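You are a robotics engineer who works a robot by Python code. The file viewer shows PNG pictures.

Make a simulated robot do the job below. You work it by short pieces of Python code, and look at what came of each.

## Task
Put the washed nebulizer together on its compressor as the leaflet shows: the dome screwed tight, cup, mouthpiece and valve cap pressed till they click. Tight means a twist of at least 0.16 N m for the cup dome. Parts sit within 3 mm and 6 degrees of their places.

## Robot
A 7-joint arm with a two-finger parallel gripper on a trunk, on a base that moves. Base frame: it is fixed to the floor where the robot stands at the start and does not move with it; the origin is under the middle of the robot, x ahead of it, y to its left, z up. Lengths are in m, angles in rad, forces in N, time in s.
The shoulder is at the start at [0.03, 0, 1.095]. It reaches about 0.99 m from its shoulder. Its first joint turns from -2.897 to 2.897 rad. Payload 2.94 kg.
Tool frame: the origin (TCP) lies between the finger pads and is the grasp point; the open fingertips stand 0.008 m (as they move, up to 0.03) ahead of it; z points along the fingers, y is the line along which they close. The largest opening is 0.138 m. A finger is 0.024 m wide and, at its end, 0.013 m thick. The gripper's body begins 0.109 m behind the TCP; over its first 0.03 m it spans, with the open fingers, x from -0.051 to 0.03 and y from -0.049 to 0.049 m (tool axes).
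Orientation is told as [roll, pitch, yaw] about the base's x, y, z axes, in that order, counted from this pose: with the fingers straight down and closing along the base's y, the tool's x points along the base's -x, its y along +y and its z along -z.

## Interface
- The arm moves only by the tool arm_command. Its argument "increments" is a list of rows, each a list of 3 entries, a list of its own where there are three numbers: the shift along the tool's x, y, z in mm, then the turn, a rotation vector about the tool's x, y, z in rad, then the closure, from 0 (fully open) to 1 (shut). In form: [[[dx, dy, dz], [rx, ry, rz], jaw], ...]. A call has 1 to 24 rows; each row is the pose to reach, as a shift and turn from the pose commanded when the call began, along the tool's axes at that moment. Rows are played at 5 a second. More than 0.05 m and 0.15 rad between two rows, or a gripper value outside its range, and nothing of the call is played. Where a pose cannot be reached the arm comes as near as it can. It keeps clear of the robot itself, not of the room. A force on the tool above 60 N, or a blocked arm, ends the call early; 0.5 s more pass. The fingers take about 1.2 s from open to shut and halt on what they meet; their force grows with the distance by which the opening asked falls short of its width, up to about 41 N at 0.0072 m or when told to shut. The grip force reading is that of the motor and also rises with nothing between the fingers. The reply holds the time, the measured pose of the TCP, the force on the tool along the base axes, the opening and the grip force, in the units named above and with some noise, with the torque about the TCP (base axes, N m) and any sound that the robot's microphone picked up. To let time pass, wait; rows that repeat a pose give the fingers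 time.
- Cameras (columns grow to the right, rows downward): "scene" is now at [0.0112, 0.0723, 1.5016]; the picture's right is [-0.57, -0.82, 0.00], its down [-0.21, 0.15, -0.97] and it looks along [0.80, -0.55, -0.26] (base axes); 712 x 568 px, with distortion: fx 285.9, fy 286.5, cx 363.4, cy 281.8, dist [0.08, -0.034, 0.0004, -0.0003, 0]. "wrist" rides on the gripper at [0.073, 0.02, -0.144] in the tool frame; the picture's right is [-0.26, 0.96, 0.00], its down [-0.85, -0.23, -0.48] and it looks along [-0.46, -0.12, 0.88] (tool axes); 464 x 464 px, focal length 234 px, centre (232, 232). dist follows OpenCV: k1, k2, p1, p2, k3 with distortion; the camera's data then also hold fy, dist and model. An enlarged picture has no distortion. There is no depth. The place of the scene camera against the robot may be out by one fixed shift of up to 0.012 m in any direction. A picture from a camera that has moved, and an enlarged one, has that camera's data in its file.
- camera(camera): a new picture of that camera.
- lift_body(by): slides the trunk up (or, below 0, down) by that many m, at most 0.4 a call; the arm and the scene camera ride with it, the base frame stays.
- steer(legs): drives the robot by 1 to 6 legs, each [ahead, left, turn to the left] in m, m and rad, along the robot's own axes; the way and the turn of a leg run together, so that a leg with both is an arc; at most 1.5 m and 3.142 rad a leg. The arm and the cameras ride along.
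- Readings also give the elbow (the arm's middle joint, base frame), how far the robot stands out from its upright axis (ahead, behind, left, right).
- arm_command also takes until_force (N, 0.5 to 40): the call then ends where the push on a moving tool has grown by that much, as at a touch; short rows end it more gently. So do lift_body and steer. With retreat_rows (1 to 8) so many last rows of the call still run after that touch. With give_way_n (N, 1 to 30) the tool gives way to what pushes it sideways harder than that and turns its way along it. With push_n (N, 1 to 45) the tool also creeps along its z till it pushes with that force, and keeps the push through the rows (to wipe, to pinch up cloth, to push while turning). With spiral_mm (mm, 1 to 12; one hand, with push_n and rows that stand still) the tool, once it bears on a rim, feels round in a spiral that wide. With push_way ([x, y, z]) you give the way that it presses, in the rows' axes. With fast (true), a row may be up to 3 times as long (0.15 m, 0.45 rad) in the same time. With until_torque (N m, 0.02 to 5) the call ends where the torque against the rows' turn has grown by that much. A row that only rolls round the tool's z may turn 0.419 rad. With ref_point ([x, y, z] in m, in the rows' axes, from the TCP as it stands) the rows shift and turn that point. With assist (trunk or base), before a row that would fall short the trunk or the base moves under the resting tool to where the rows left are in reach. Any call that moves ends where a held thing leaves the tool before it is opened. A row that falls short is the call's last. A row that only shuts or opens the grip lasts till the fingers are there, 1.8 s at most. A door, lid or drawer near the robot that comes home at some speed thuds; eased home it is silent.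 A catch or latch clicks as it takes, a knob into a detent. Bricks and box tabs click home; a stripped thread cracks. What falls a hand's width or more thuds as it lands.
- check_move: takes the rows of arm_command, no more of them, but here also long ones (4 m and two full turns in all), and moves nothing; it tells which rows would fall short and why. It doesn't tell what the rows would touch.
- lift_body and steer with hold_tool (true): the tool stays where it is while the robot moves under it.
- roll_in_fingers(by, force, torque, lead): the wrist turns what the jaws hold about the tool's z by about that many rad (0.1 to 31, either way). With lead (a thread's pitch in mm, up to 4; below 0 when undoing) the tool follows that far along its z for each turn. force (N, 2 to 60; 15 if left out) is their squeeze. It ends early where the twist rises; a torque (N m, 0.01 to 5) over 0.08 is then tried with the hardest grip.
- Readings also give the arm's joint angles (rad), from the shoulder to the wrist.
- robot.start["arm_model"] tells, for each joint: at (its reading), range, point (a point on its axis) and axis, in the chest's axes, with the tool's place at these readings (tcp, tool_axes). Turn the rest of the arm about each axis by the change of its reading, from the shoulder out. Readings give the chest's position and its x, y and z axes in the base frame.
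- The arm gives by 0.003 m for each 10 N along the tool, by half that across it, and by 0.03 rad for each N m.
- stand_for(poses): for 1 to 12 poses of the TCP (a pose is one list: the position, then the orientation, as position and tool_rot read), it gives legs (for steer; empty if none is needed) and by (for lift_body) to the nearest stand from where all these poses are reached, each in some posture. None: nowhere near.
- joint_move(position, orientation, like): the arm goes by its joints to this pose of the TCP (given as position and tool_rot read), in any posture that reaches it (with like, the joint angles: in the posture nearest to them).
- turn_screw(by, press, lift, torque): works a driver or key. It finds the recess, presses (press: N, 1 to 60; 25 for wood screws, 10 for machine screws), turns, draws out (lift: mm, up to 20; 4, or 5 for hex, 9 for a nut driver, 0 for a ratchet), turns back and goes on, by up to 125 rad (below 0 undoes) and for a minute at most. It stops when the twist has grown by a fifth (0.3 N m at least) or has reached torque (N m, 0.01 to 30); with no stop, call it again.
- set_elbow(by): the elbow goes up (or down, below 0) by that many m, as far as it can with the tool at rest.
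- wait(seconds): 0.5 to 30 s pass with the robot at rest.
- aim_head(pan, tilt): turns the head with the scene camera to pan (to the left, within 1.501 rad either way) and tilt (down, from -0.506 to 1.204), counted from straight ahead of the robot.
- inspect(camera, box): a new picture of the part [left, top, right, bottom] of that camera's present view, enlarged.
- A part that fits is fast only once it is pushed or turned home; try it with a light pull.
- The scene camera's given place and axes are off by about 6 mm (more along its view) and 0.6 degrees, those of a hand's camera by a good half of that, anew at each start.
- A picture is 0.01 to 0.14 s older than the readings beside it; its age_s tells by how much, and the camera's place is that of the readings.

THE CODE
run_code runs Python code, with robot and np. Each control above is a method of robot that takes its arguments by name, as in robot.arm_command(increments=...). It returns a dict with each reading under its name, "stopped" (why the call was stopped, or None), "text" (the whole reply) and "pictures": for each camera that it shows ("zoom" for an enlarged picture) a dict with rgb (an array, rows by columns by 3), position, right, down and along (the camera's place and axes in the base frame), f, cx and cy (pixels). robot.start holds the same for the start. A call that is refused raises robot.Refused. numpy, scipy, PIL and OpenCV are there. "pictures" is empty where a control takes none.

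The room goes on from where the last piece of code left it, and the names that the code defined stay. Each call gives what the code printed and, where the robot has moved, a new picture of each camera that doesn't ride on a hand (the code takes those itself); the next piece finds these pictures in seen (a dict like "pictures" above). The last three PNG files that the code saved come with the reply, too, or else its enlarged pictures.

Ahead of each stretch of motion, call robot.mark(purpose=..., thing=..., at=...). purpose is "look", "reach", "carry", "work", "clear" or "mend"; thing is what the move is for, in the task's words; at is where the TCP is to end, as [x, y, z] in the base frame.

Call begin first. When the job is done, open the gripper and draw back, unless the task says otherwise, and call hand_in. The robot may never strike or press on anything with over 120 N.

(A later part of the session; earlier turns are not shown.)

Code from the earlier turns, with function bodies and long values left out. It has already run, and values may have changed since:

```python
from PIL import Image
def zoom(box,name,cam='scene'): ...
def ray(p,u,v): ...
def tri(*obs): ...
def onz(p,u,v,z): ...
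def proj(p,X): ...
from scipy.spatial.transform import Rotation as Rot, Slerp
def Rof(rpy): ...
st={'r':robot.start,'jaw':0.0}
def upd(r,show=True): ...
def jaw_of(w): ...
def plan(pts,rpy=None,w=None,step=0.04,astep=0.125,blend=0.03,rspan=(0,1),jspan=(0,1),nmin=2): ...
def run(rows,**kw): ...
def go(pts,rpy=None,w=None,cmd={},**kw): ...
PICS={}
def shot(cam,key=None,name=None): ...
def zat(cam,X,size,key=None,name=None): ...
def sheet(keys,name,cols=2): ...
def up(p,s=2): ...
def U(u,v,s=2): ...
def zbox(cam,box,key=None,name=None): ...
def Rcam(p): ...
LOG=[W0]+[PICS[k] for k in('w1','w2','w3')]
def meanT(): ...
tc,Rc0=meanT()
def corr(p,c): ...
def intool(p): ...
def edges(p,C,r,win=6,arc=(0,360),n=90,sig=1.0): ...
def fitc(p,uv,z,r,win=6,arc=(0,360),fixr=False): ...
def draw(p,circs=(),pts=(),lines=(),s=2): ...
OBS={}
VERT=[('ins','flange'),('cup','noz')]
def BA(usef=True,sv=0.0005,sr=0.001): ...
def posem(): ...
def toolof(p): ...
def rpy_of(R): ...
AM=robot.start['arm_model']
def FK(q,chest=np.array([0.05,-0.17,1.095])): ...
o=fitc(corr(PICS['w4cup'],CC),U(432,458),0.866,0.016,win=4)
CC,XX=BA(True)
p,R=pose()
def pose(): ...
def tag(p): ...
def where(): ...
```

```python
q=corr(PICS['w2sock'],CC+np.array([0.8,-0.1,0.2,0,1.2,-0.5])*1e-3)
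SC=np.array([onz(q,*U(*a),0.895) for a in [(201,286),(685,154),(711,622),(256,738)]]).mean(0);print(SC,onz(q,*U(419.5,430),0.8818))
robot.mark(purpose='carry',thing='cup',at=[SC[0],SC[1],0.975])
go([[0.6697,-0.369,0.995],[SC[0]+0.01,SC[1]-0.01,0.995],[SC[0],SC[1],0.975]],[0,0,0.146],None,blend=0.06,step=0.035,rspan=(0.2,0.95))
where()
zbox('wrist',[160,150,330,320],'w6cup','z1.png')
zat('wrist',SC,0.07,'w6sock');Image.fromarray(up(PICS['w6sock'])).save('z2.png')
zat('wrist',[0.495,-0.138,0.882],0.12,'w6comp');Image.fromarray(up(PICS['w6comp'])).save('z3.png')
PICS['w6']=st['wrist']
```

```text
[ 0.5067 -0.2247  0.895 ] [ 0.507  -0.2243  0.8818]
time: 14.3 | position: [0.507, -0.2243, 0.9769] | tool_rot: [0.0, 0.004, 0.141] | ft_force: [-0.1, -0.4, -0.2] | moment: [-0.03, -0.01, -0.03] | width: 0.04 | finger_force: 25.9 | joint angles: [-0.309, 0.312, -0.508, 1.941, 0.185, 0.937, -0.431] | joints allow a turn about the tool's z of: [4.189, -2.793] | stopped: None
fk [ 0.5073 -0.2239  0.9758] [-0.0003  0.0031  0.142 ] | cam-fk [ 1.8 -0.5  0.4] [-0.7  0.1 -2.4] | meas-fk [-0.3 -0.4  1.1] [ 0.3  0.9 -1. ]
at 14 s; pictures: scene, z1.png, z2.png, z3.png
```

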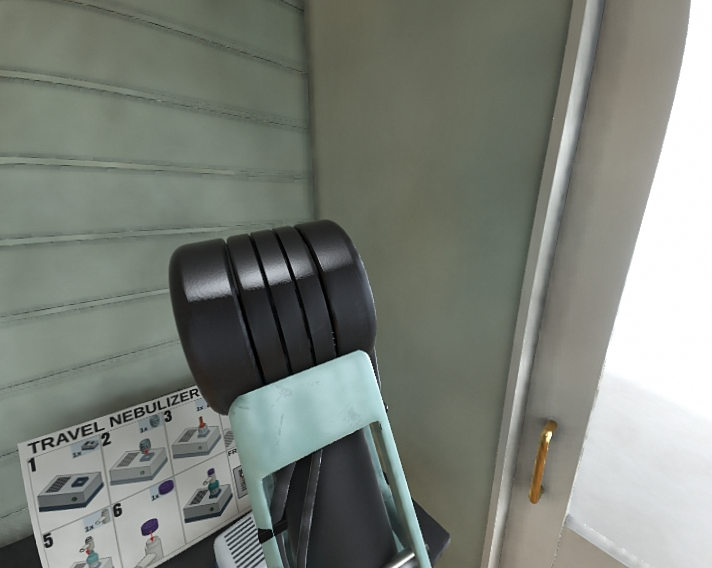

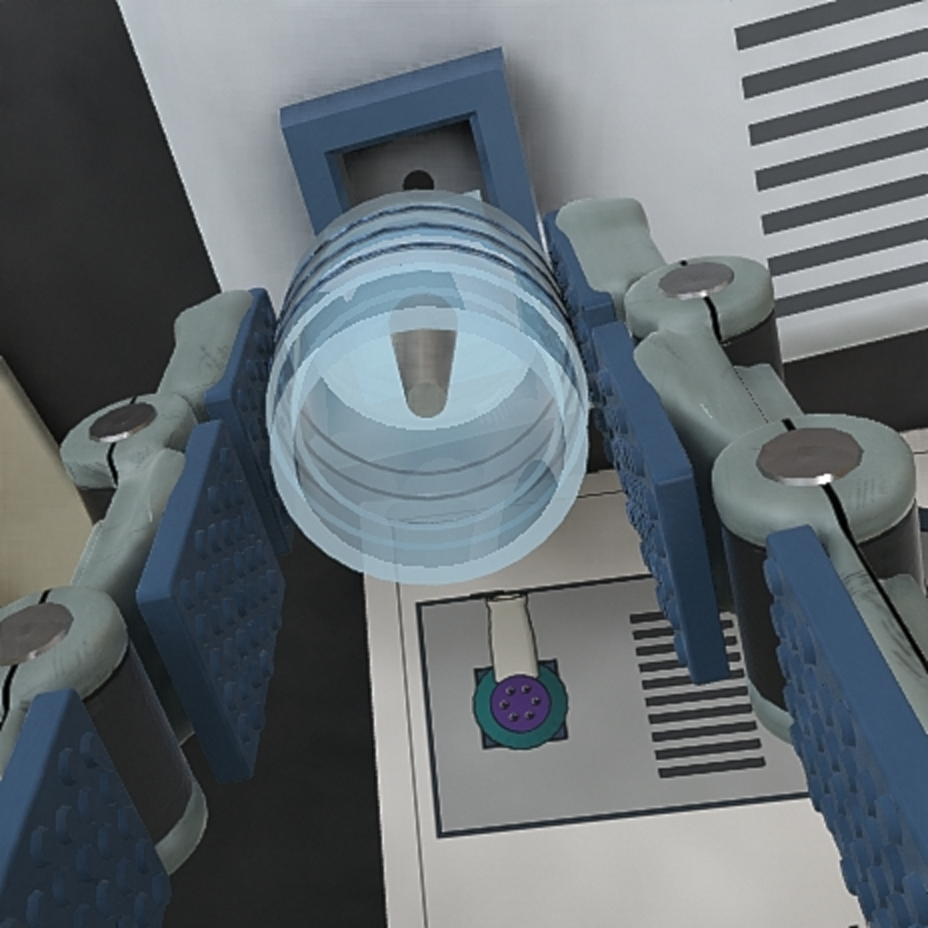

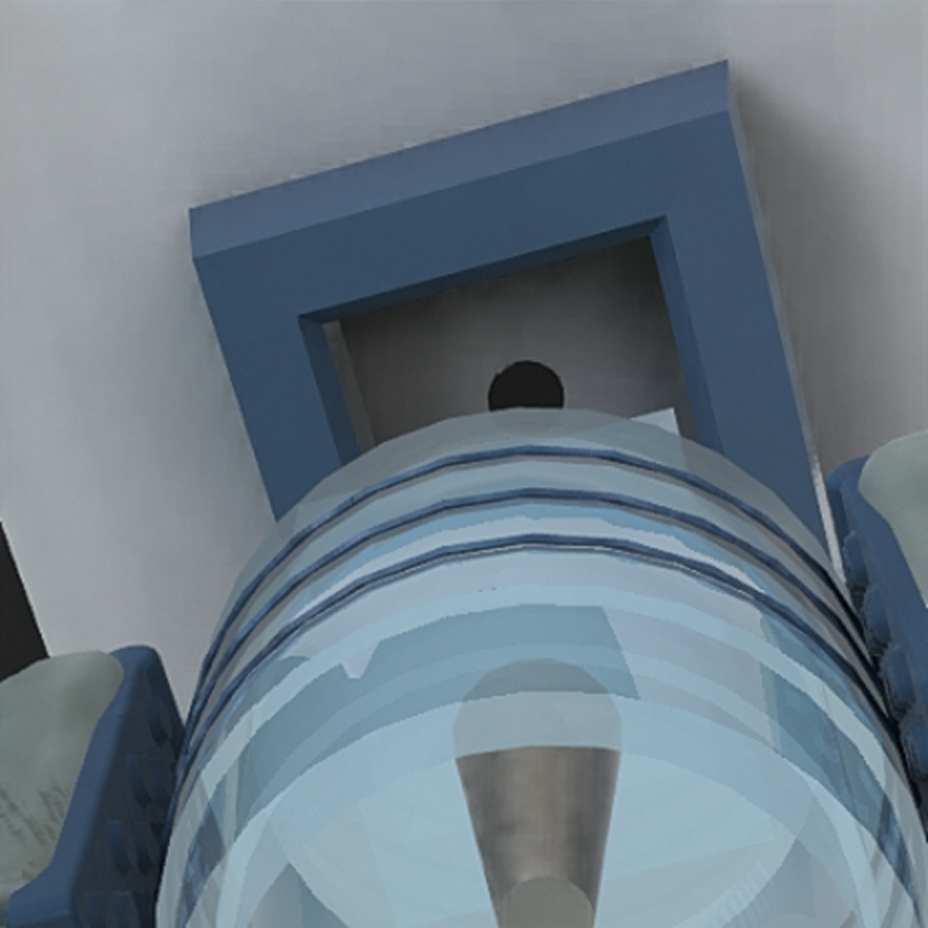

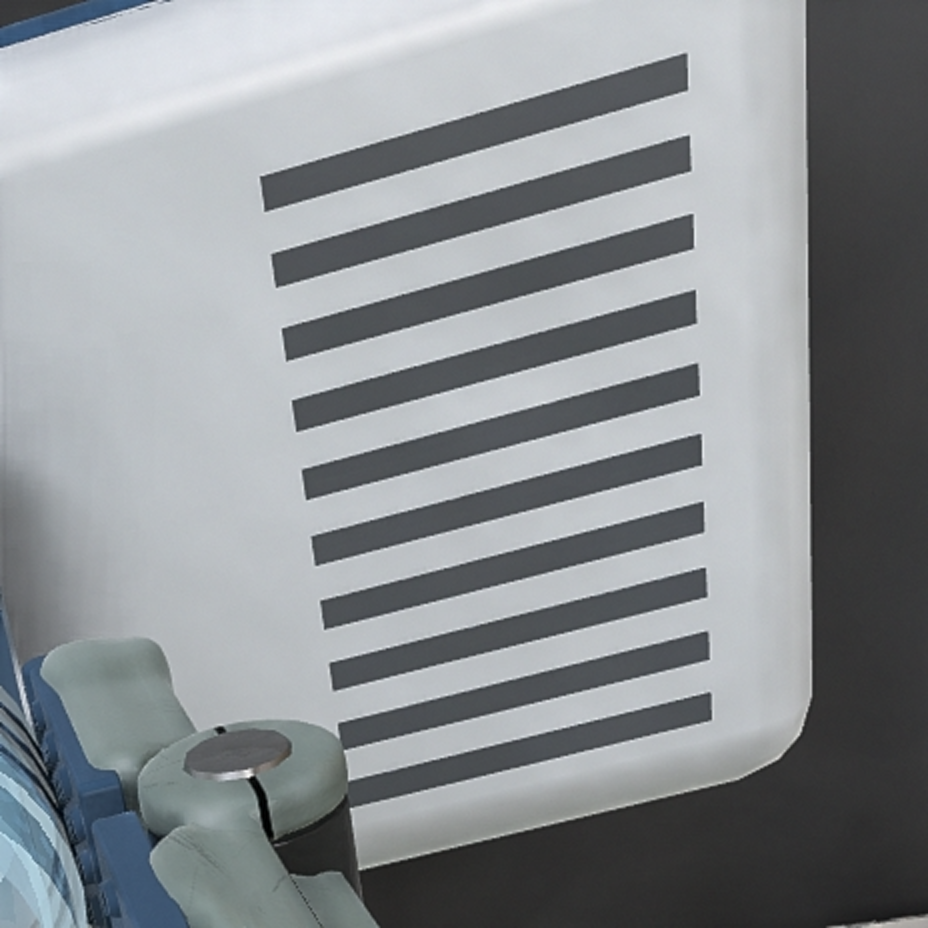

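```python
CH=np.array([0.05,-0.17,1.0953]);CH0=np.array([0,0,1.0953])
FKV={'W0':FK(AM['at'],CH0),'w1':FK([-0.127,0.307,-0.56,1.78,0.182,1.107,-0.642],CH0),'w2':FK([-0.127,0.307,-0.56,1.78,0.182,1.107,-0.642],CH),
 'w3':FK([0.15,0.848,-0.318,1.162,0.26,1.176,-1.25],CH),'w4':FK([0.143,0.939,-0.328,1.227,0.311,1.016,-1.246],CH)}
for k,p in PICS.items():
    if k[:2] in FKV: p['fk']=FKV[k[:2]]
def intool(p):
    q=dict(p);q['fk']=(np.zeros(3),np.eye(3));return q
def corr(p,c=None):
    if c is None: c=CC
    q=dict(p);pp,RR=p['fk'];R=RR@Rc0;q['position']=pp+RR@tc+R@c[:3];R=R@Rot.from_rotvec(c[3:6]).as_matrix()
    q['right'],q['down'],q['along']=R.T;return q
A=lambda *a:np.array(U(*a))
OBS['g1'].append(('w6comp',A(260,177)));OBS['g2'].append(('w6comp',A(687,53)));OBS['g3'].append(('w6comp',A(712,719)))
for n,a,b in [('s1',(201,286),(194,260)),('s2',(685,154),(728,110)),('s1b',(153,255),(189,209)),('s2b',(644,121),(727,59)),('i1',(281,339),(298,316)),('i2',(616,250),(666,215)),('hole',(419.5,430),(526,399))]:
    OBS[n]=[('w2sock',A(*a)),('w6sock',A(*b))]
OBS['s1b'].append(('w1comp',np.array([64.,239])));OBS['s2b'].append(('w1comp',np.array([156.,215])))
VERT+=[('s1','s1b'),('s2','s2b')]
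CC,XX=BA(True,sv=0.0004,sr=0.0006)
```

```text
cost 66.16502276801675 166 c [-3.5448  2.8025  1.7286 -4.6127 -0.5694 -1.6874] sd [0.2824 1.598  2.659  1.2369 1.4992 1.4802]
f [ 11.5611  34.3807  21.9814 -11.2898  13.2245  47.034  -14.2502]
cup [ 0.6695 -0.3692  0.8676]
ins [ 0.6115 -0.3746  0.8678]
dome [ 0.5392 -0.4027  0.8581]
mouth [ 0.4805 -0.4095  0.8751]
g1 [ 0.459  -0.1684  0.8817]
g2 [ 0.4516 -0.1192  0.883 ]
g3 [ 0.5351 -0.1071  0.8837]
g4 [ 0.5432 -0.1564  0.8824]
noz [ 0.6696 -0.3692  0.8535]
flange [ 0.6114 -0.3744  0.8139]
s1 [ 0.4902 -0.2468  0.8959]
s2 [ 0.4845 -0.2072  0.8947]
s1b [ 0.4898 -0.2477  0.8828]
s2b [ 0.4837 -0.2065  0.8828]
i1 [ 0.4956 -0.2398  0.8948]
i2 [ 0.4916 -0.2123  0.8947]
hole [ 0.5073 -0.2241  0.8831]
{'W0': [0.1, -0.2, 0.1, 0.3, 0.1, 0.0], 'w1': [0.2, 0.1, 0.0, -0.2, 0.1, -0.0], 'w2': [0.4, 0.1, 0.3, -0.2, 0.2, -0.2], 'w3': [0.1, 0.0, -0.0, -0.1, 0.1, -0.0], 'w4': [-0.3, -0.1, -0.0, 0.1, -0.1, -0.0], 'w6': [-0.4, -0.1, -0.4, 0.0, -0.2, 0.2]}
at 14 s; pictures: none, as the robot has not moved
```

```python
VERT=VERT[:2]
CC,XX=BA(True,sv=0.0004,sr=0.0006)
p,R=pose()
ztop=XX['cup'][2]+p[2]-PICS['w5cup']['fk'][0][2]
q=corr(PICS['w6cup']);o=fitc(q,U(428,450),ztop,0.016,win=4);print('cup top',o)
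o2=fitc(q,U(428,450),ztop,0.0187,win=3,arc=(-90,90));print(o2)
print('noz',onz(q,*U(426,399),ztop-(XX['cup'][2]-XX['noz'][2])))
q=corr(PICS['w6sock']);zs=XX['i1'][2]
a=onz(q,*U(298,316),zs);b=onz(q,*U(666,215),zs);d=b-a;print('sock',(a+b)/2+0.5*np.array([d[1],-d[0],0]),np.linalg.norm(d),np.arctan2(-d[0],d[1]))
print('hole',onz(q,*U(526,399),XX['hole'][2]))
print('foot corner at cloth',tri((corr(PICS['w2cup']),*U(450,124)),(corr(PICS['w4cup']),*U(483,197))))
a=onz(q,*U(674,408),ztop-0.056);b=onz(q,*U(630,420),ztop-0.056);print(a,b,a-o[0])
```

```text
cost 28.335908182884157 162 c [-3.5023  2.7841  1.701  -4.0641 -0.822  -1.7937] sd [0.2842 1.5982 2.659  1.2414 1.5076 1.4848]
f [ 11.5742  34.4278  22.2724 -11.0806  13.2026  47.1307 -13.9704]
cup [ 0.6695 -0.3693  0.8674]
ins [ 0.6114 -0.3746  0.8677]
dome [ 0.539  -0.4028  0.858 ]
mouth [ 0.4803 -0.4096  0.8751]
g1 [ 0.4588 -0.1684  0.8817]
g2 [ 0.4514 -0.1191  0.8829]
g3 [ 0.5349 -0.1071  0.8836]
g4 [ 0.543  -0.1564  0.8823]
noz [ 0.6695 -0.3692  0.8532]
flange [ 0.6113 -0.3745  0.8137]
s1 [ 0.4904 -0.2466  0.8949]
s2 [ 0.4845 -0.2072  0.8945]
s1b [ 0.4894 -0.2478  0.8831]
s2b [ 0.4834 -0.2064  0.8827]
i1 [ 0.4955 -0.2397  0.8945]
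i2 [ 0.4914 -0.2123  0.8945]
hole [ 0.5072 -0.2241  0.8828]
{'W0': [0.1, -0.1, 0.0, 0.1, 0.1, 0.0], 'w1': [0.2, 0.1, 0.0, -0.2, 0.1, -0.0], 'w2': [0.4, 0.2, 0.2, -0.2, 0.2, -0.2], 'w3': [0.1, 0.0, -0.0, -0.1, 0.1, -0.0], 'w4': [-0.3, -0.2, -0.0, 0.1, -0.1, -0.0], 'w6': [-0.4, -0.1, -0.3, 0.1, -0.2, 0.1]}
cup top (array([ 0.5082, -0.2242,  0.9869]), np.float64(0.016019630362840608), array([214.0409, 226.5537]), 0.036448246191887745)
(array([ 0.5081, -0.2242,  0.9869]), np.float64(0.018789931908124096), array([213.9442, 226.1388]), 0.027081475117991805)
noz [ 0.508  -0.2242  0.9727]
sock [ 0.5074 -0.2236  0.8945] 0.02772009119608363 0.14808231514869513
hole [ 0.5075 -0.2237  0.8828]
foot corner at cloth (array([ 0.6521, -0.3684,  0.8134]), [0.00047370398629482653, 0.0004737039862947688])
[ 0.4946 -0.2137  0.9309] [ 0.495  -0.2165  0.9309] [-0.0136  0.0105 -0.056 ]
at 14 s; pictures: none, as the robot has not moved
```

```python
def line(target,step,rpy=None,w=None,n=None):
    p0,Rc=pose();d=np.array(target)-p0
    rv=np.zeros(3) if rpy is None else Rot.from_matrix(Rc.T@Rof(rpy)).as_rotvec()
    n=n or int(np.clip(np.ceil(np.linalg.norm(d)/step),1,24));j=st['jaw'] if w is None else jaw_of(w)
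    return [[(Rc.T@d*1000*k/n).round(3).tolist(),(rv*k/n).round(5).tolist(),j] for k in range(1,n+1)]
def dz(d,step,w=None,**kw): return run(line(pose()[0]+[0,0,d],step,w=w),**kw)
T=np.array([0.5068,-0.2233])
robot.mark(purpose='carry',thing='cup',at=[*T,0.943])
go([[*T,0.943]],[0,0.001,0.149],None,step=0.012)
where()
zat('wrist',SC+[0,0,0.008],0.07,'w7sock');Image.fromarray(up(PICS['w7sock'])).save('z2.png')
```

```text
time: 15.5 | position: [0.5078, -0.2226, 0.9419] | tool_rot: [0.009, 0.001, 0.152] | ft_force: [0.3, 0.0, -1.3] | moment: [0.01, -0.03, 0.01] | width: 0.04 | finger_force: 26.3 | joint angles: [-0.279, 0.365, -0.48, 1.979, 0.23, 0.852, -0.478] | joints allow a turn about the tool's z of: [4.189, -2.793] | stopped: None
fk [ 0.507  -0.2228  0.9423] [0.0073 0.0006 0.151 ] | cam-fk [ 1.3 -0.3  0.5] [-0.9 -0.6  1.8] | meas-fk [ 0.8  0.2 -0.4] [1.7 0.4 1. ]
at 15 s; pictures: scene, z2.png
```

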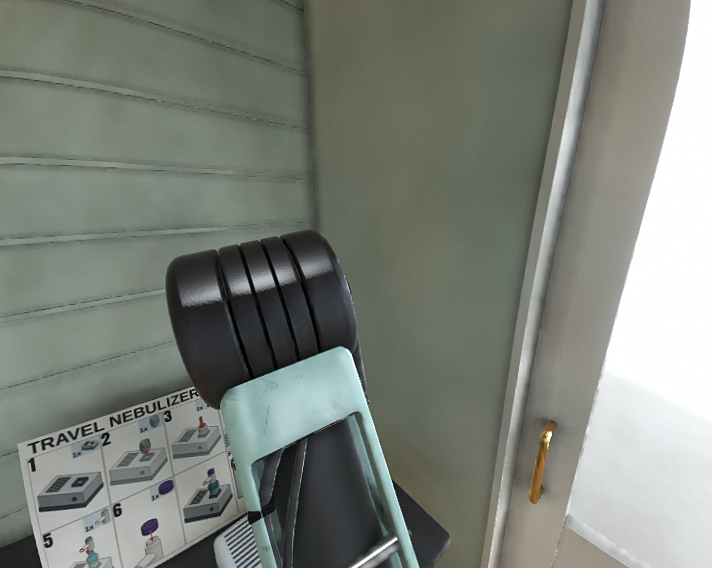

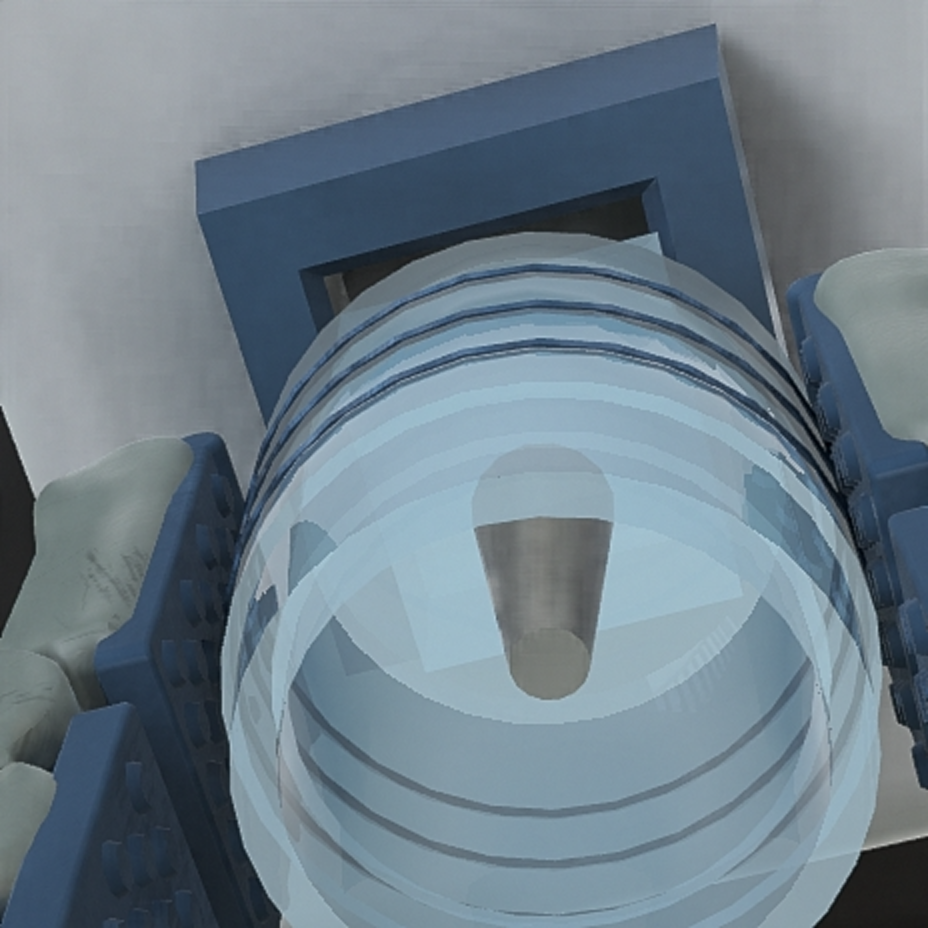

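```python
p6,R6=PICS['w6cup']['fk'];foot_t=R6.T@(np.array([0.5079,-0.2242,0.9309])-p6);cuptop_t=R6.T@(np.array([0.5081,-0.2242,0.9869])-p6);print(foot_t,cuptop_t)
p,R=pose();foot=p+R@foot_t
q=corr(PICS['w7sock']);a=onz(q,*U(300,269),zs);b=onz(q,*U(655,177),zs);d=b-a;sock=(a+b)/2+0.5*np.array([d[1],-d[0],0]);print(foot,sock)
off=(sock-foot)[:2];print(off)
assert np.linalg.norm(off)<0.002
T=p[:2]+off+[0,0.0002]
robot.mark(purpose='work',thing='cup',at=[*T,0.927])
def descend(T,z,rpy,step,nlat=2,w=None):
    p0,Rc=pose();n=int(np.clip(np.ceil(abs(z-p0[2])/step),nlat,24));rv=np.zeros(3) if rpy is None else Rot.from_matrix(Rc.T@Rof(rpy)).as_rotvec();rows=[]
    for k in range(1,n+1):
        s=min(1,k/nlat);d=np.r_[(np.array(T)-p0[:2])*s,(z-p0[2])*k/n]
        rows.append([(Rc.T@d*1000).round(3).tolist(),(rv*s).round(5).tolist(),st['jaw'] if w is None else jaw_of(w)])
    return rows
r=run(descend(T,0.919,[0.002,0,0.150],0.0012),until_force=20)
where()
zbox('wrist',[160,150,330,320],'w8cup','z1.png')
```

```text
[-0.0007 -0.0004  0.0449] [-0.0007 -0.0004 -0.0111]
[ 0.5077 -0.2228  0.8974] [ 0.5066 -0.2238  0.8945]
[-0.0011 -0.001 ]
time: 19.7 | position: [0.5073, -0.2247, 0.9263] | tool_rot: [-0.004, -0.008, 0.149] | ft_force: [1.2, 0.3, 14.2] | moment: [0.09, -0.02, -0.06] | width: 0.04 | finger_force: 26.0 | joint angles: [-0.271, 0.393, -0.468, 2.0, 0.243, 0.796, -0.487] | joints allow a turn about the tool's z of: [4.189, -3.665] | heard: snap | stopped: None
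fk [ 0.5077 -0.2238  0.9248] [-0.0028 -0.0054  0.1506] | cam-fk [-0.8 -0.6  2.3] [-1.8 -0.4 -1.8] | meas-fk [-0.4 -0.9  1.5] [-1.2 -2.6 -1.6]
at 20 s; pictures: scene, z1.png
```

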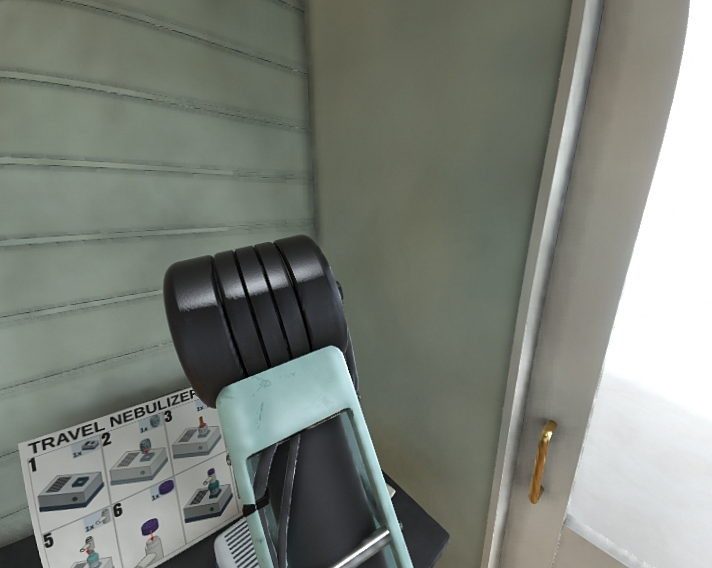

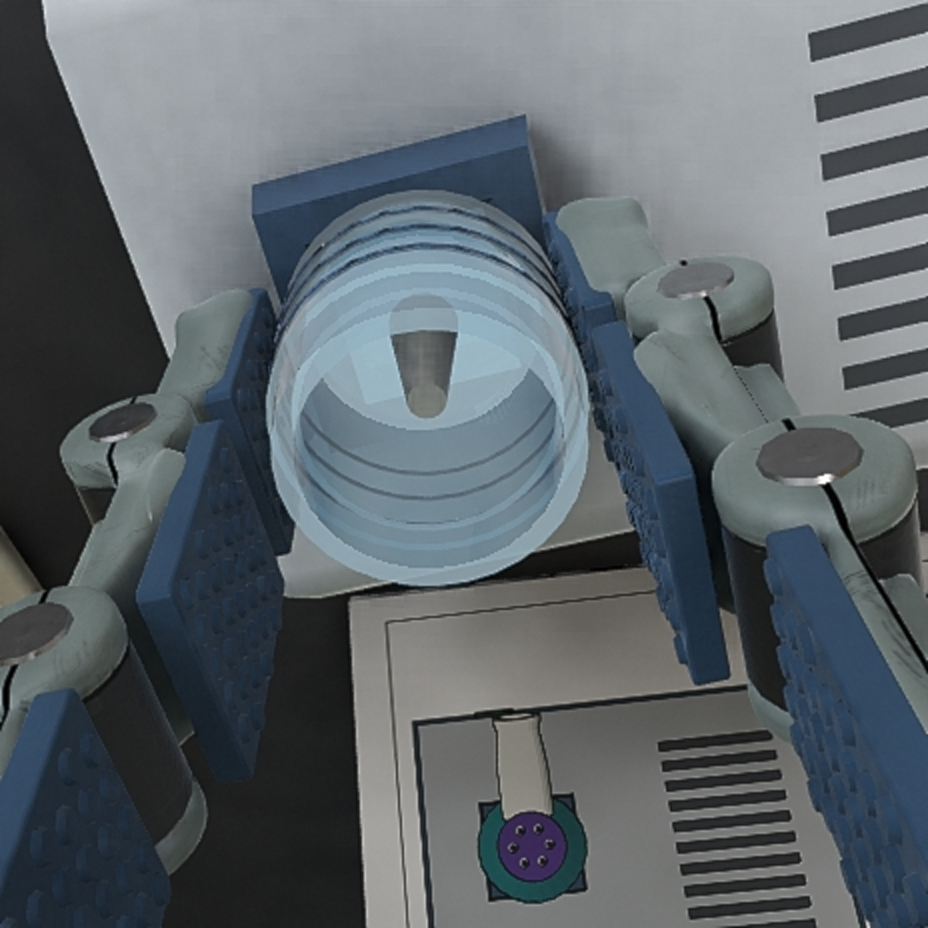

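```python
robot.mark(purpose='work',thing='cup',at=[*T,0.929])
rows=line(pose()[0]+[0,0,0.0095],0.002);rows+= [rows[-1]]*2
r=run(rows);where()
zbox('wrist',[160,150,330,320],'w9cup','z1.png')
```

```text
time: 21.2 | position: [0.5067, -0.225, 0.9294] | tool_rot: [-0.003, -0.004, 0.15] | ft_force: [1.4, 1.3, -1.3] | mean force: [2.55, 2.15, -1.55] | moment: [0.12, -0.14, -0.05] | width: 0.04 | finger_force: 26.5 | joint angles: [-0.272, 0.382, -0.471, 2.0, 0.236, 0.806, -0.482] | joints allow a turn about the tool's z of: [4.189, -3.665] | heard: pop | stopped: None
fk [ 0.5064 -0.2246  0.9293] [-0.0023 -0.0053  0.1486] | cam-fk [ 0.2 -0.8 -0.4] [-2.3  0.4  0.1] | meas-fk [ 0.3 -0.4  0.1] [-0.7  1.3  1.4]
at 21 s; pictures: scene, z1.png
```

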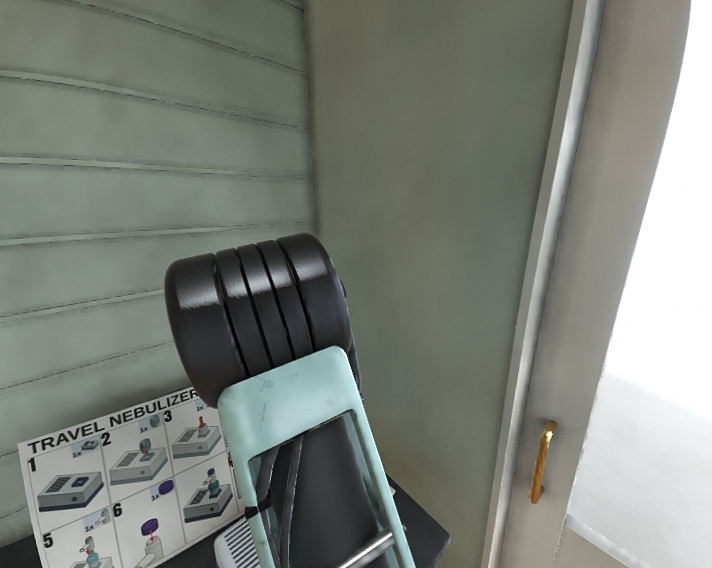

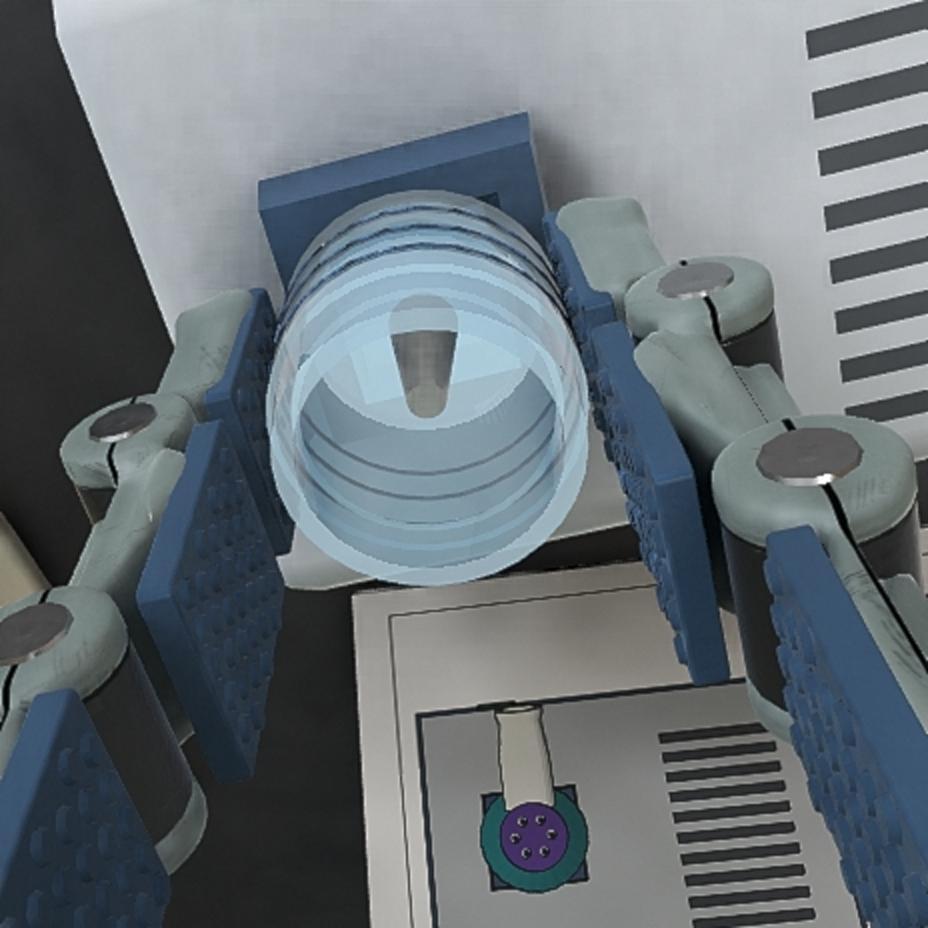

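```python
p=pose()[0];T=p[:2]+[0.0008,0.0006]
robot.mark(purpose='mend',thing='cup',at=[*T,0.945])
r=run(descend(T,0.945,[0.0,-0.002,0.149],0.005));where()
zat('wrist',SC+[0,0,0.008],0.07,'w10sock');Image.fromarray(up(PICS['w10sock'])).save('z2.png')
```

```text
time: 22.4 | position: [0.5065, -0.2243, 0.9455] | tool_rot: [0.001, 0.004, 0.149] | ft_force: [-0.5, 0.2, -0.4] | moment: [-0.01, 0.03, -0.03] | width: 0.04 | finger_force: 26.3 | joint angles: [-0.279, 0.361, -0.478, 1.974, 0.215, 0.86, -0.464] | joints allow a turn about the tool's z of: [4.189, -2.793] | stopped: None
fk [ 0.507  -0.2242  0.9452] [0.0005 0.0043 0.1495] | cam-fk [0.3 0.7 0.6] [-1.1  0.5  0.1] | meas-fk [-0.5 -0.1  0.3] [ 0.5 -0.3 -0.5]
at 22 s; pictures: scene, z2.png
```

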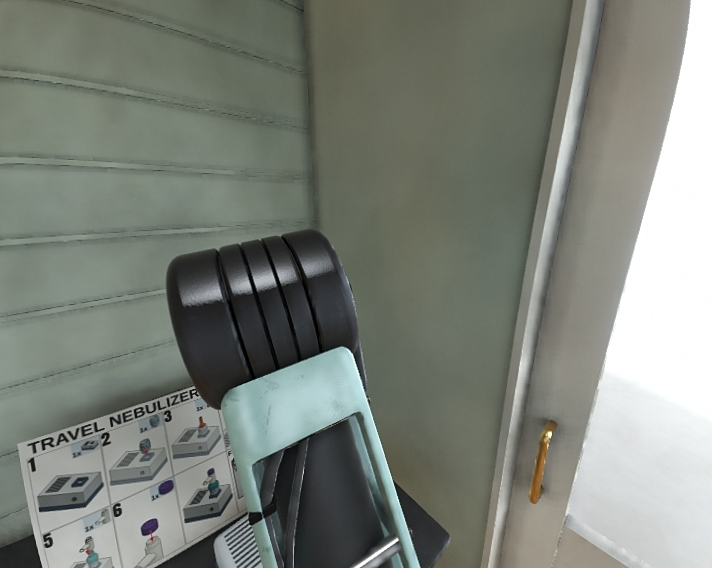

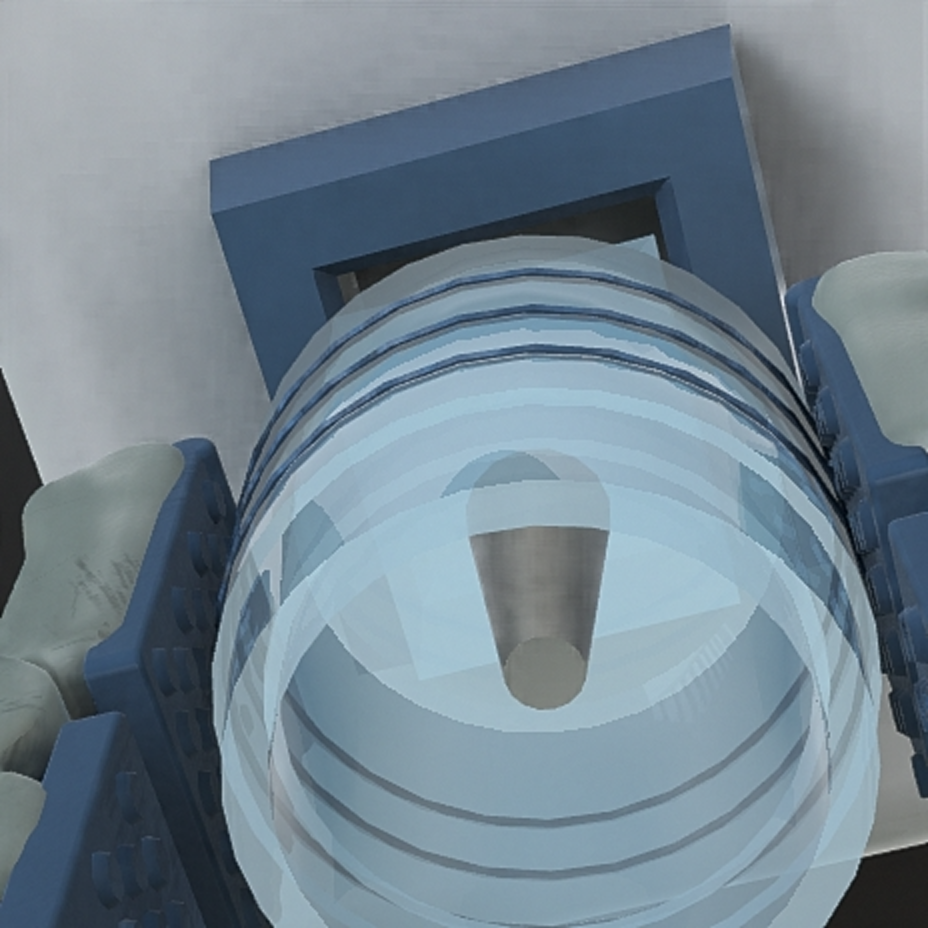

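```python
p,R=pose();foot=p+R@foot_t
q=corr(PICS['w10sock']);a=onz(q,*U(313,268),zs);b=onz(q,*U(669,177),zs);d=b-a;sock=(a+b)/2+0.5*np.array([d[1],-d[0],0]);print(foot,sock)
off=(sock-foot)[:2];print(off);assert np.linalg.norm(off)<0.002
T=p[:2]+off*0.6
robot.mark(purpose='work',thing='cup',at=[*T,0.927])
rows=descend(T,0.918,None,0.0015);rows+=[rows[-1]]*2
r=run(rows,until_force=26);where()
```

```text
[ 0.5076 -0.2245  0.9003] [ 0.5073 -0.2242  0.8945]
[-0.0003  0.0003]
time: 26.7 | position: [0.5074, -0.2253, 0.9247] | tool_rot: [0.0, 0.002, 0.151] | ft_force: [-2.4, 0.9, 19.3] | mean force: [-1.85, 0.87, 18.23] | moment: [0.0, 0.06, 0.02] | width: 0.04 | finger_force: 26.3 | joint angles: [-0.291, 0.405, -0.496, 1.99, 0.262, 0.812, -0.503] | joints allow a turn about the tool's z of: [4.189, -3.665] | heard: snap | stopped: None
fk [ 0.508  -0.224   0.9245] [0.0014 0.0033 0.1494] | cam-fk [-0.4 -0.8  1.8] [-1.3 -3.1  1.1] | meas-fk [-0.6 -1.3  0.2] [-1.4 -1.3  1.6]
at 27 s; pictures: scene
```

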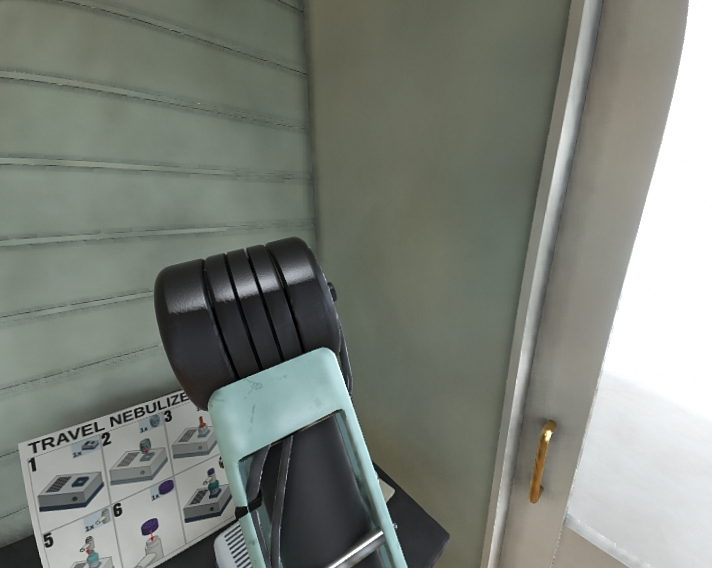

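```python
def upz(d,step=0.002,hold=3):
    rows=line(pose()[0]+[0,0,d],step);rows+=[rows[-1]]*(hold-1);r=run(rows);print('   fk z',pose()[0][2].round(4));return r
robot.mark(purpose='work',thing='cup',at=[*T,0.927])
r=upz(0.006)
```

```text
time: 28.0 | position: [0.5074, -0.2252, 0.9247] | tool_rot: [0.0, 0.002, 0.151] | ft_force: [-0.9, -0.1, 5.2] | mean force: [-0.49, 0.42, 4.49] | moment: [0.05, -0.04, 0.0] | width: 0.04 | finger_force: 26.4 | joint angles: [-0.291, 0.401, -0.496, 1.991, 0.258, 0.812, -0.501] | joints allow a turn about the tool's z of: [4.189, -3.665] | stopped: None
   fk z 0.9258
at 28 s; pictures: scene
```

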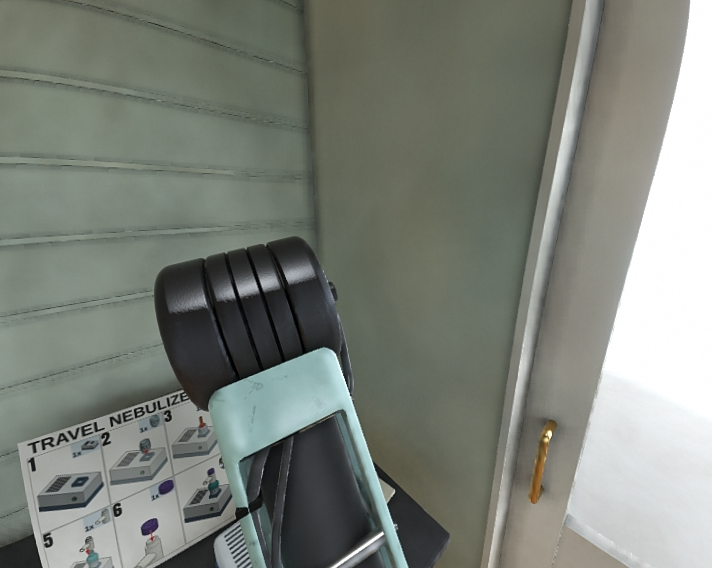

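```python
r=upz(0.0031,step=0.0016)
zbox('wrist',[160,150,330,320],'w11cup','z1.png')
```

```text
time: 28.9 | position: [0.5075, -0.2252, 0.9247] | tool_rot: [0.0, 0.004, 0.151] | ft_force: [0.0, 0.0, -5.6] | mean force: [0.48, -0.18, -4.92] | moment: [0.0, -0.07, 0.0] | width: 0.04 | finger_force: 25.8 | joint angles: [-0.293, 0.4, -0.496, 1.993, 0.257, 0.813, -0.499] | joints allow a turn about the tool's z of: [4.189, -3.665] | stopped: None
   fk z 0.9257
at 29 s; pictures: scene, z1.png
```

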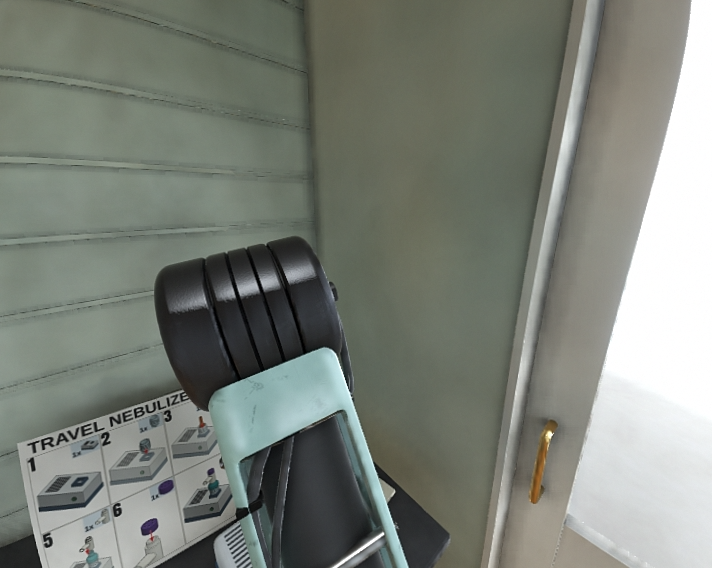

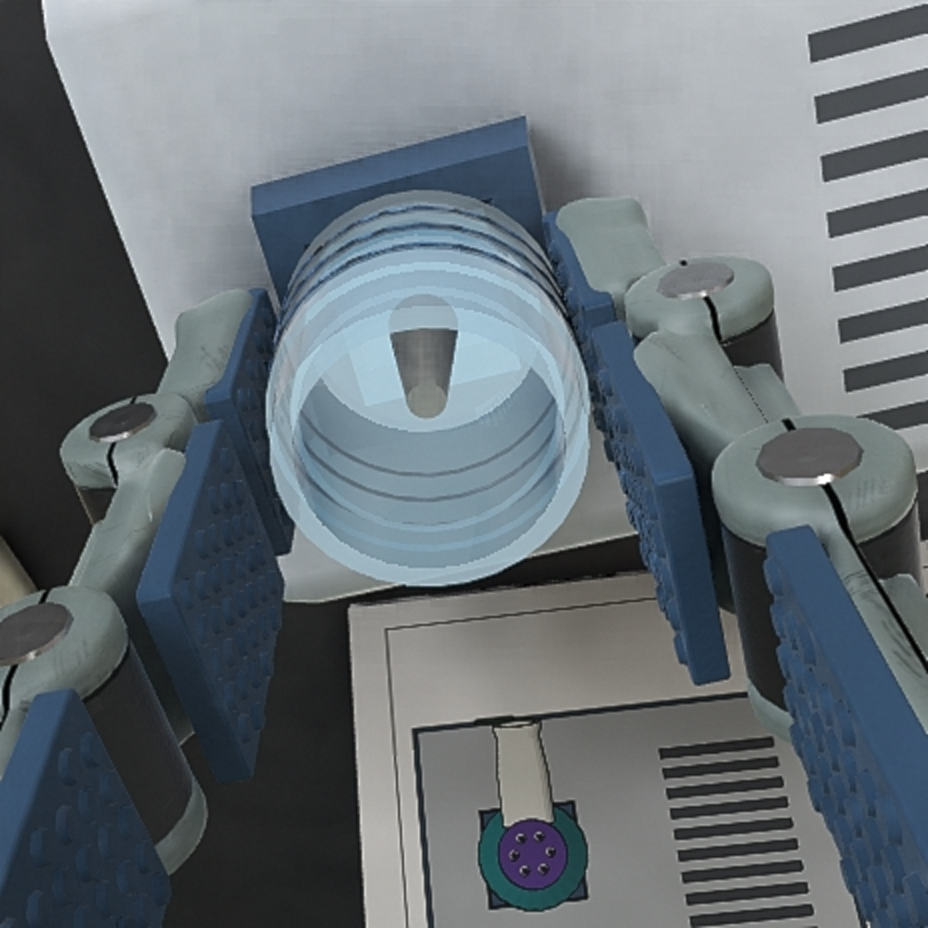

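```python
def hinge(p,l,r,x=0.0132):
    q=corr(intool(p));out=[]
    for uv in (l,r):
        o,d=ray(q,*uv);out.append(o+d*(x-o[0])/d[0])
    return np.array(out)
print(hinge(PICS['w6cup'],U(122,421),U(695,277)))
def onaxis(q,uv,xy,r=0):
    o,d=ray(q,*uv);v=np.array(xy)-o[:2];t=(np.linalg.norm(v)-r)/np.linalg.norm(d[:2]);return o+t*d
q=corr(PICS['w11cup']);p,R=pose();CUP=p+R@cuptop_t;print('cup top',CUP,'nozzle base',onaxis(q,U(424,294),CUP[:2],0.0052))
q=corr(PICS['w2cup']);print(onaxis(q,U(460,318),XX['cup'][:2],0.0052),XX['cup'])
robot.mark(purpose='clear',thing='cup',at=[*T,0.99])
r=run([[[0,0,1.2],[0,0,0],jaw_of(0.042)],[[0,0,1.2],[0,0,0],jaw_of(0.058)],[[0,0,1.0],[0,0,0],jaw_of(0.058)]])
INS=XX['ins']
robot.mark(purpose='reach',thing='orange nozzle insert',at=[INS[0],INS[1],0.92])
go([[T[0],T[1],1.01],[INS[0]-0.005,INS[1]+0.005,1.0],[INS[0],INS[1],0.92]],[0,0,0.2],0.036,blend=0.04,step=0.035,jspan=(0.45,0.9),rspan=(0.3,0.9))
where()
zbox('wrist',[160,150,330,320],'w12ins','z1.png')
Image.fromarray(st['wrist']['rgb']).save('w.png')
```

```text
[[ 0.0132 -0.0334 -0.0123]
 [ 0.0132  0.0332 -0.0114]]
cup top [ 0.5077 -0.2239  0.9368] nozzle base [ 0.5025 -0.2232  0.8992]
[ 0.6643 -0.3686  0.8298] [ 0.6695 -0.3693  0.8674]
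time: 29.8 | position: [0.5076, -0.2258, 0.9251] | tool_rot: [0.0, 0.004, 0.151] | ft_force: [-0.2, 0.7, -0.5] | moment: [0.01, 0.01, -0.01] | width: 0.0579 | finger_force: 0.0 | joint angles: [-0.291, 0.401, -0.496, 1.99, 0.257, 0.815, -0.501] | joints allow a turn about the tool's z of: [4.189, -3.665] | heard: pop | stopped: None
time: 32.6 | position: [0.6098, -0.3753, 0.9199] | tool_rot: [-0.002, -0.003, 0.197] | ft_force: [-1.0, 0.7, 0.3] | moment: [0.02, -0.02, 0.03] | width: 0.0364 | finger_force: 0.0 | joint angles: [0.059, 0.735, -0.473, 1.454, 0.361, 1.038, -0.808] | joints allow a turn about the tool's z of: [4.189, -2.967] | stopped: None
fk [ 0.6102 -0.3742  0.9203] [-0.0021 -0.0004  0.1973] | cam-fk [-0.1 -0.8 -0.5] [-1.5  1.8 -0. ] | meas-fk [-0.4 -1.1 -0.4] [ 0.1 -2.6 -0.3]
at 33 s; pictures: scene, z1.png, w.png
```

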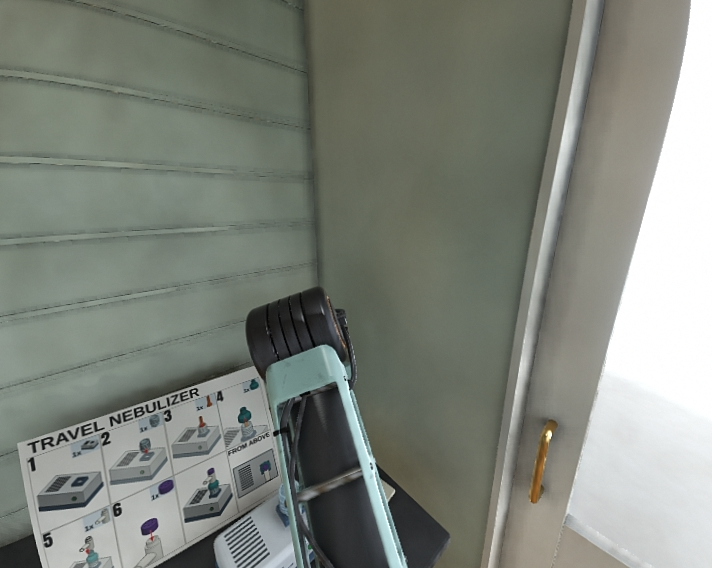

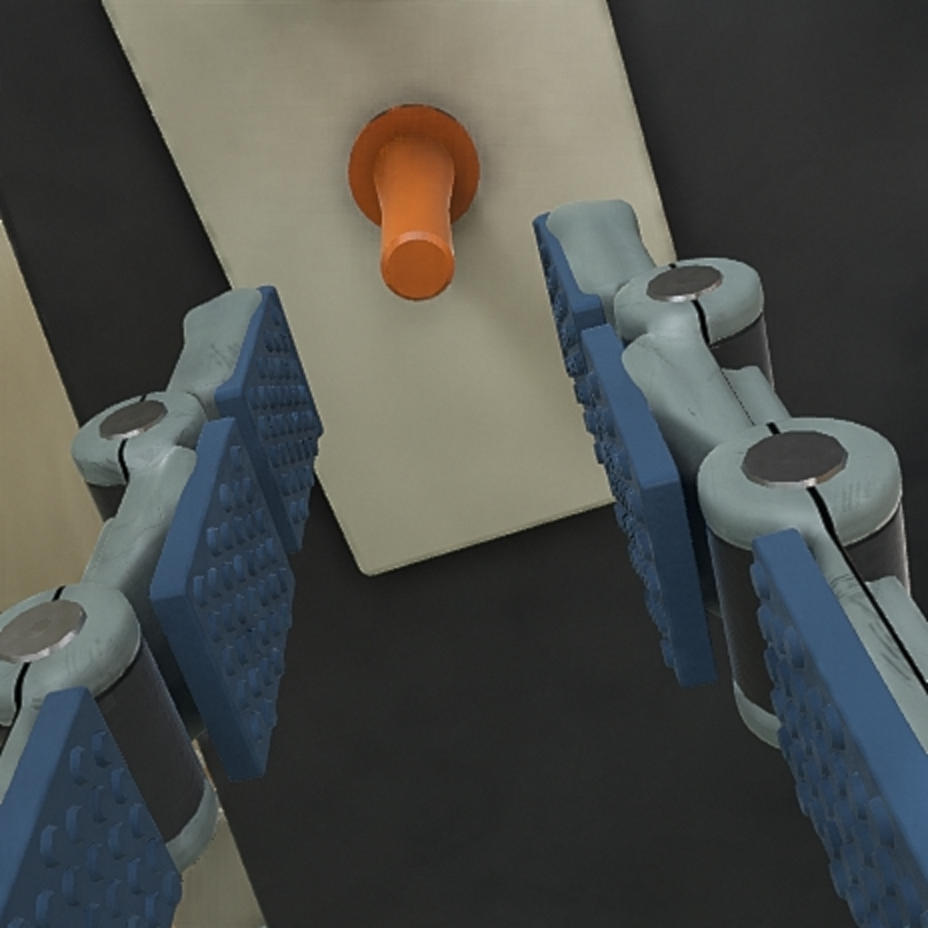

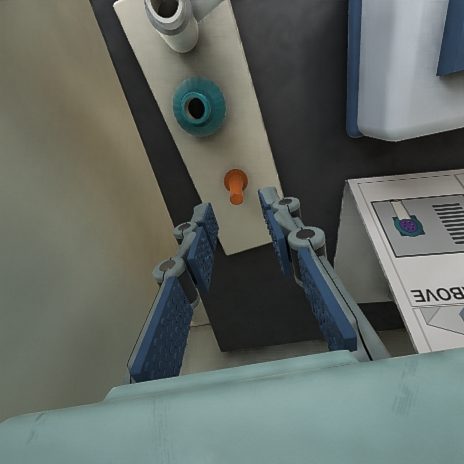

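```python
zat('wrist',XX['dome'],0.07,'w12dome');zat('wrist',XX['ins']-[0,0,0.02],0.06,'w12insz')
p=pose()[0];T=np.array([0.5073,-0.2238])
robot.mark(purpose='mend',thing='cup',at=[*T,0.985])
go([[p[0],p[1],1.01],[T[0]+0.004,T[1]-0.004,1.01],[*T,0.985]],[0,0,0.149],0.064,blend=0.05,step=0.035,jspan=(0.1,0.7))
where()
zat('wrist',CUP-[0,0,0.02],0.08,'w13cup');Image.fromarray(up(PICS['w13cup'])).save('z1.png')
q=corr(PICS['w13cup']);print(fitc(q,CUP,CUP[2],0.016,win=7))
```

```text
time: 35.2 | position: [0.5069, -0.2249, 0.985] | tool_rot: [0.0, 0.0, 0.153] | ft_force: [-1.2, 0.1, -0.3] | moment: [-0.04, 0.0, 0.01] | width: 0.063 | finger_force: 0.0 | joint angles: [-0.328, 0.295, -0.532, 1.939, 0.183, 0.955, -0.443] | joints allow a turn about the tool's z of: [4.189, -2.793] | stopped: None
fk [ 0.5053 -0.2248  0.9843] [0.0011 0.0002 0.1516] | cam-fk [ 1.1 -0.3  0.3] [-1.4 -2.4 -1.3] | meas-fk [ 1.6 -0.1  0.7] [-1.1 -0.2  1.4]
(array([ 0.5082, -0.2242,  0.9368]), np.float64(0.016123489139014197), array([254.7957, 261.8933]), 0.019304804665578462)
at 35 s; pictures: scene, z1.png
```

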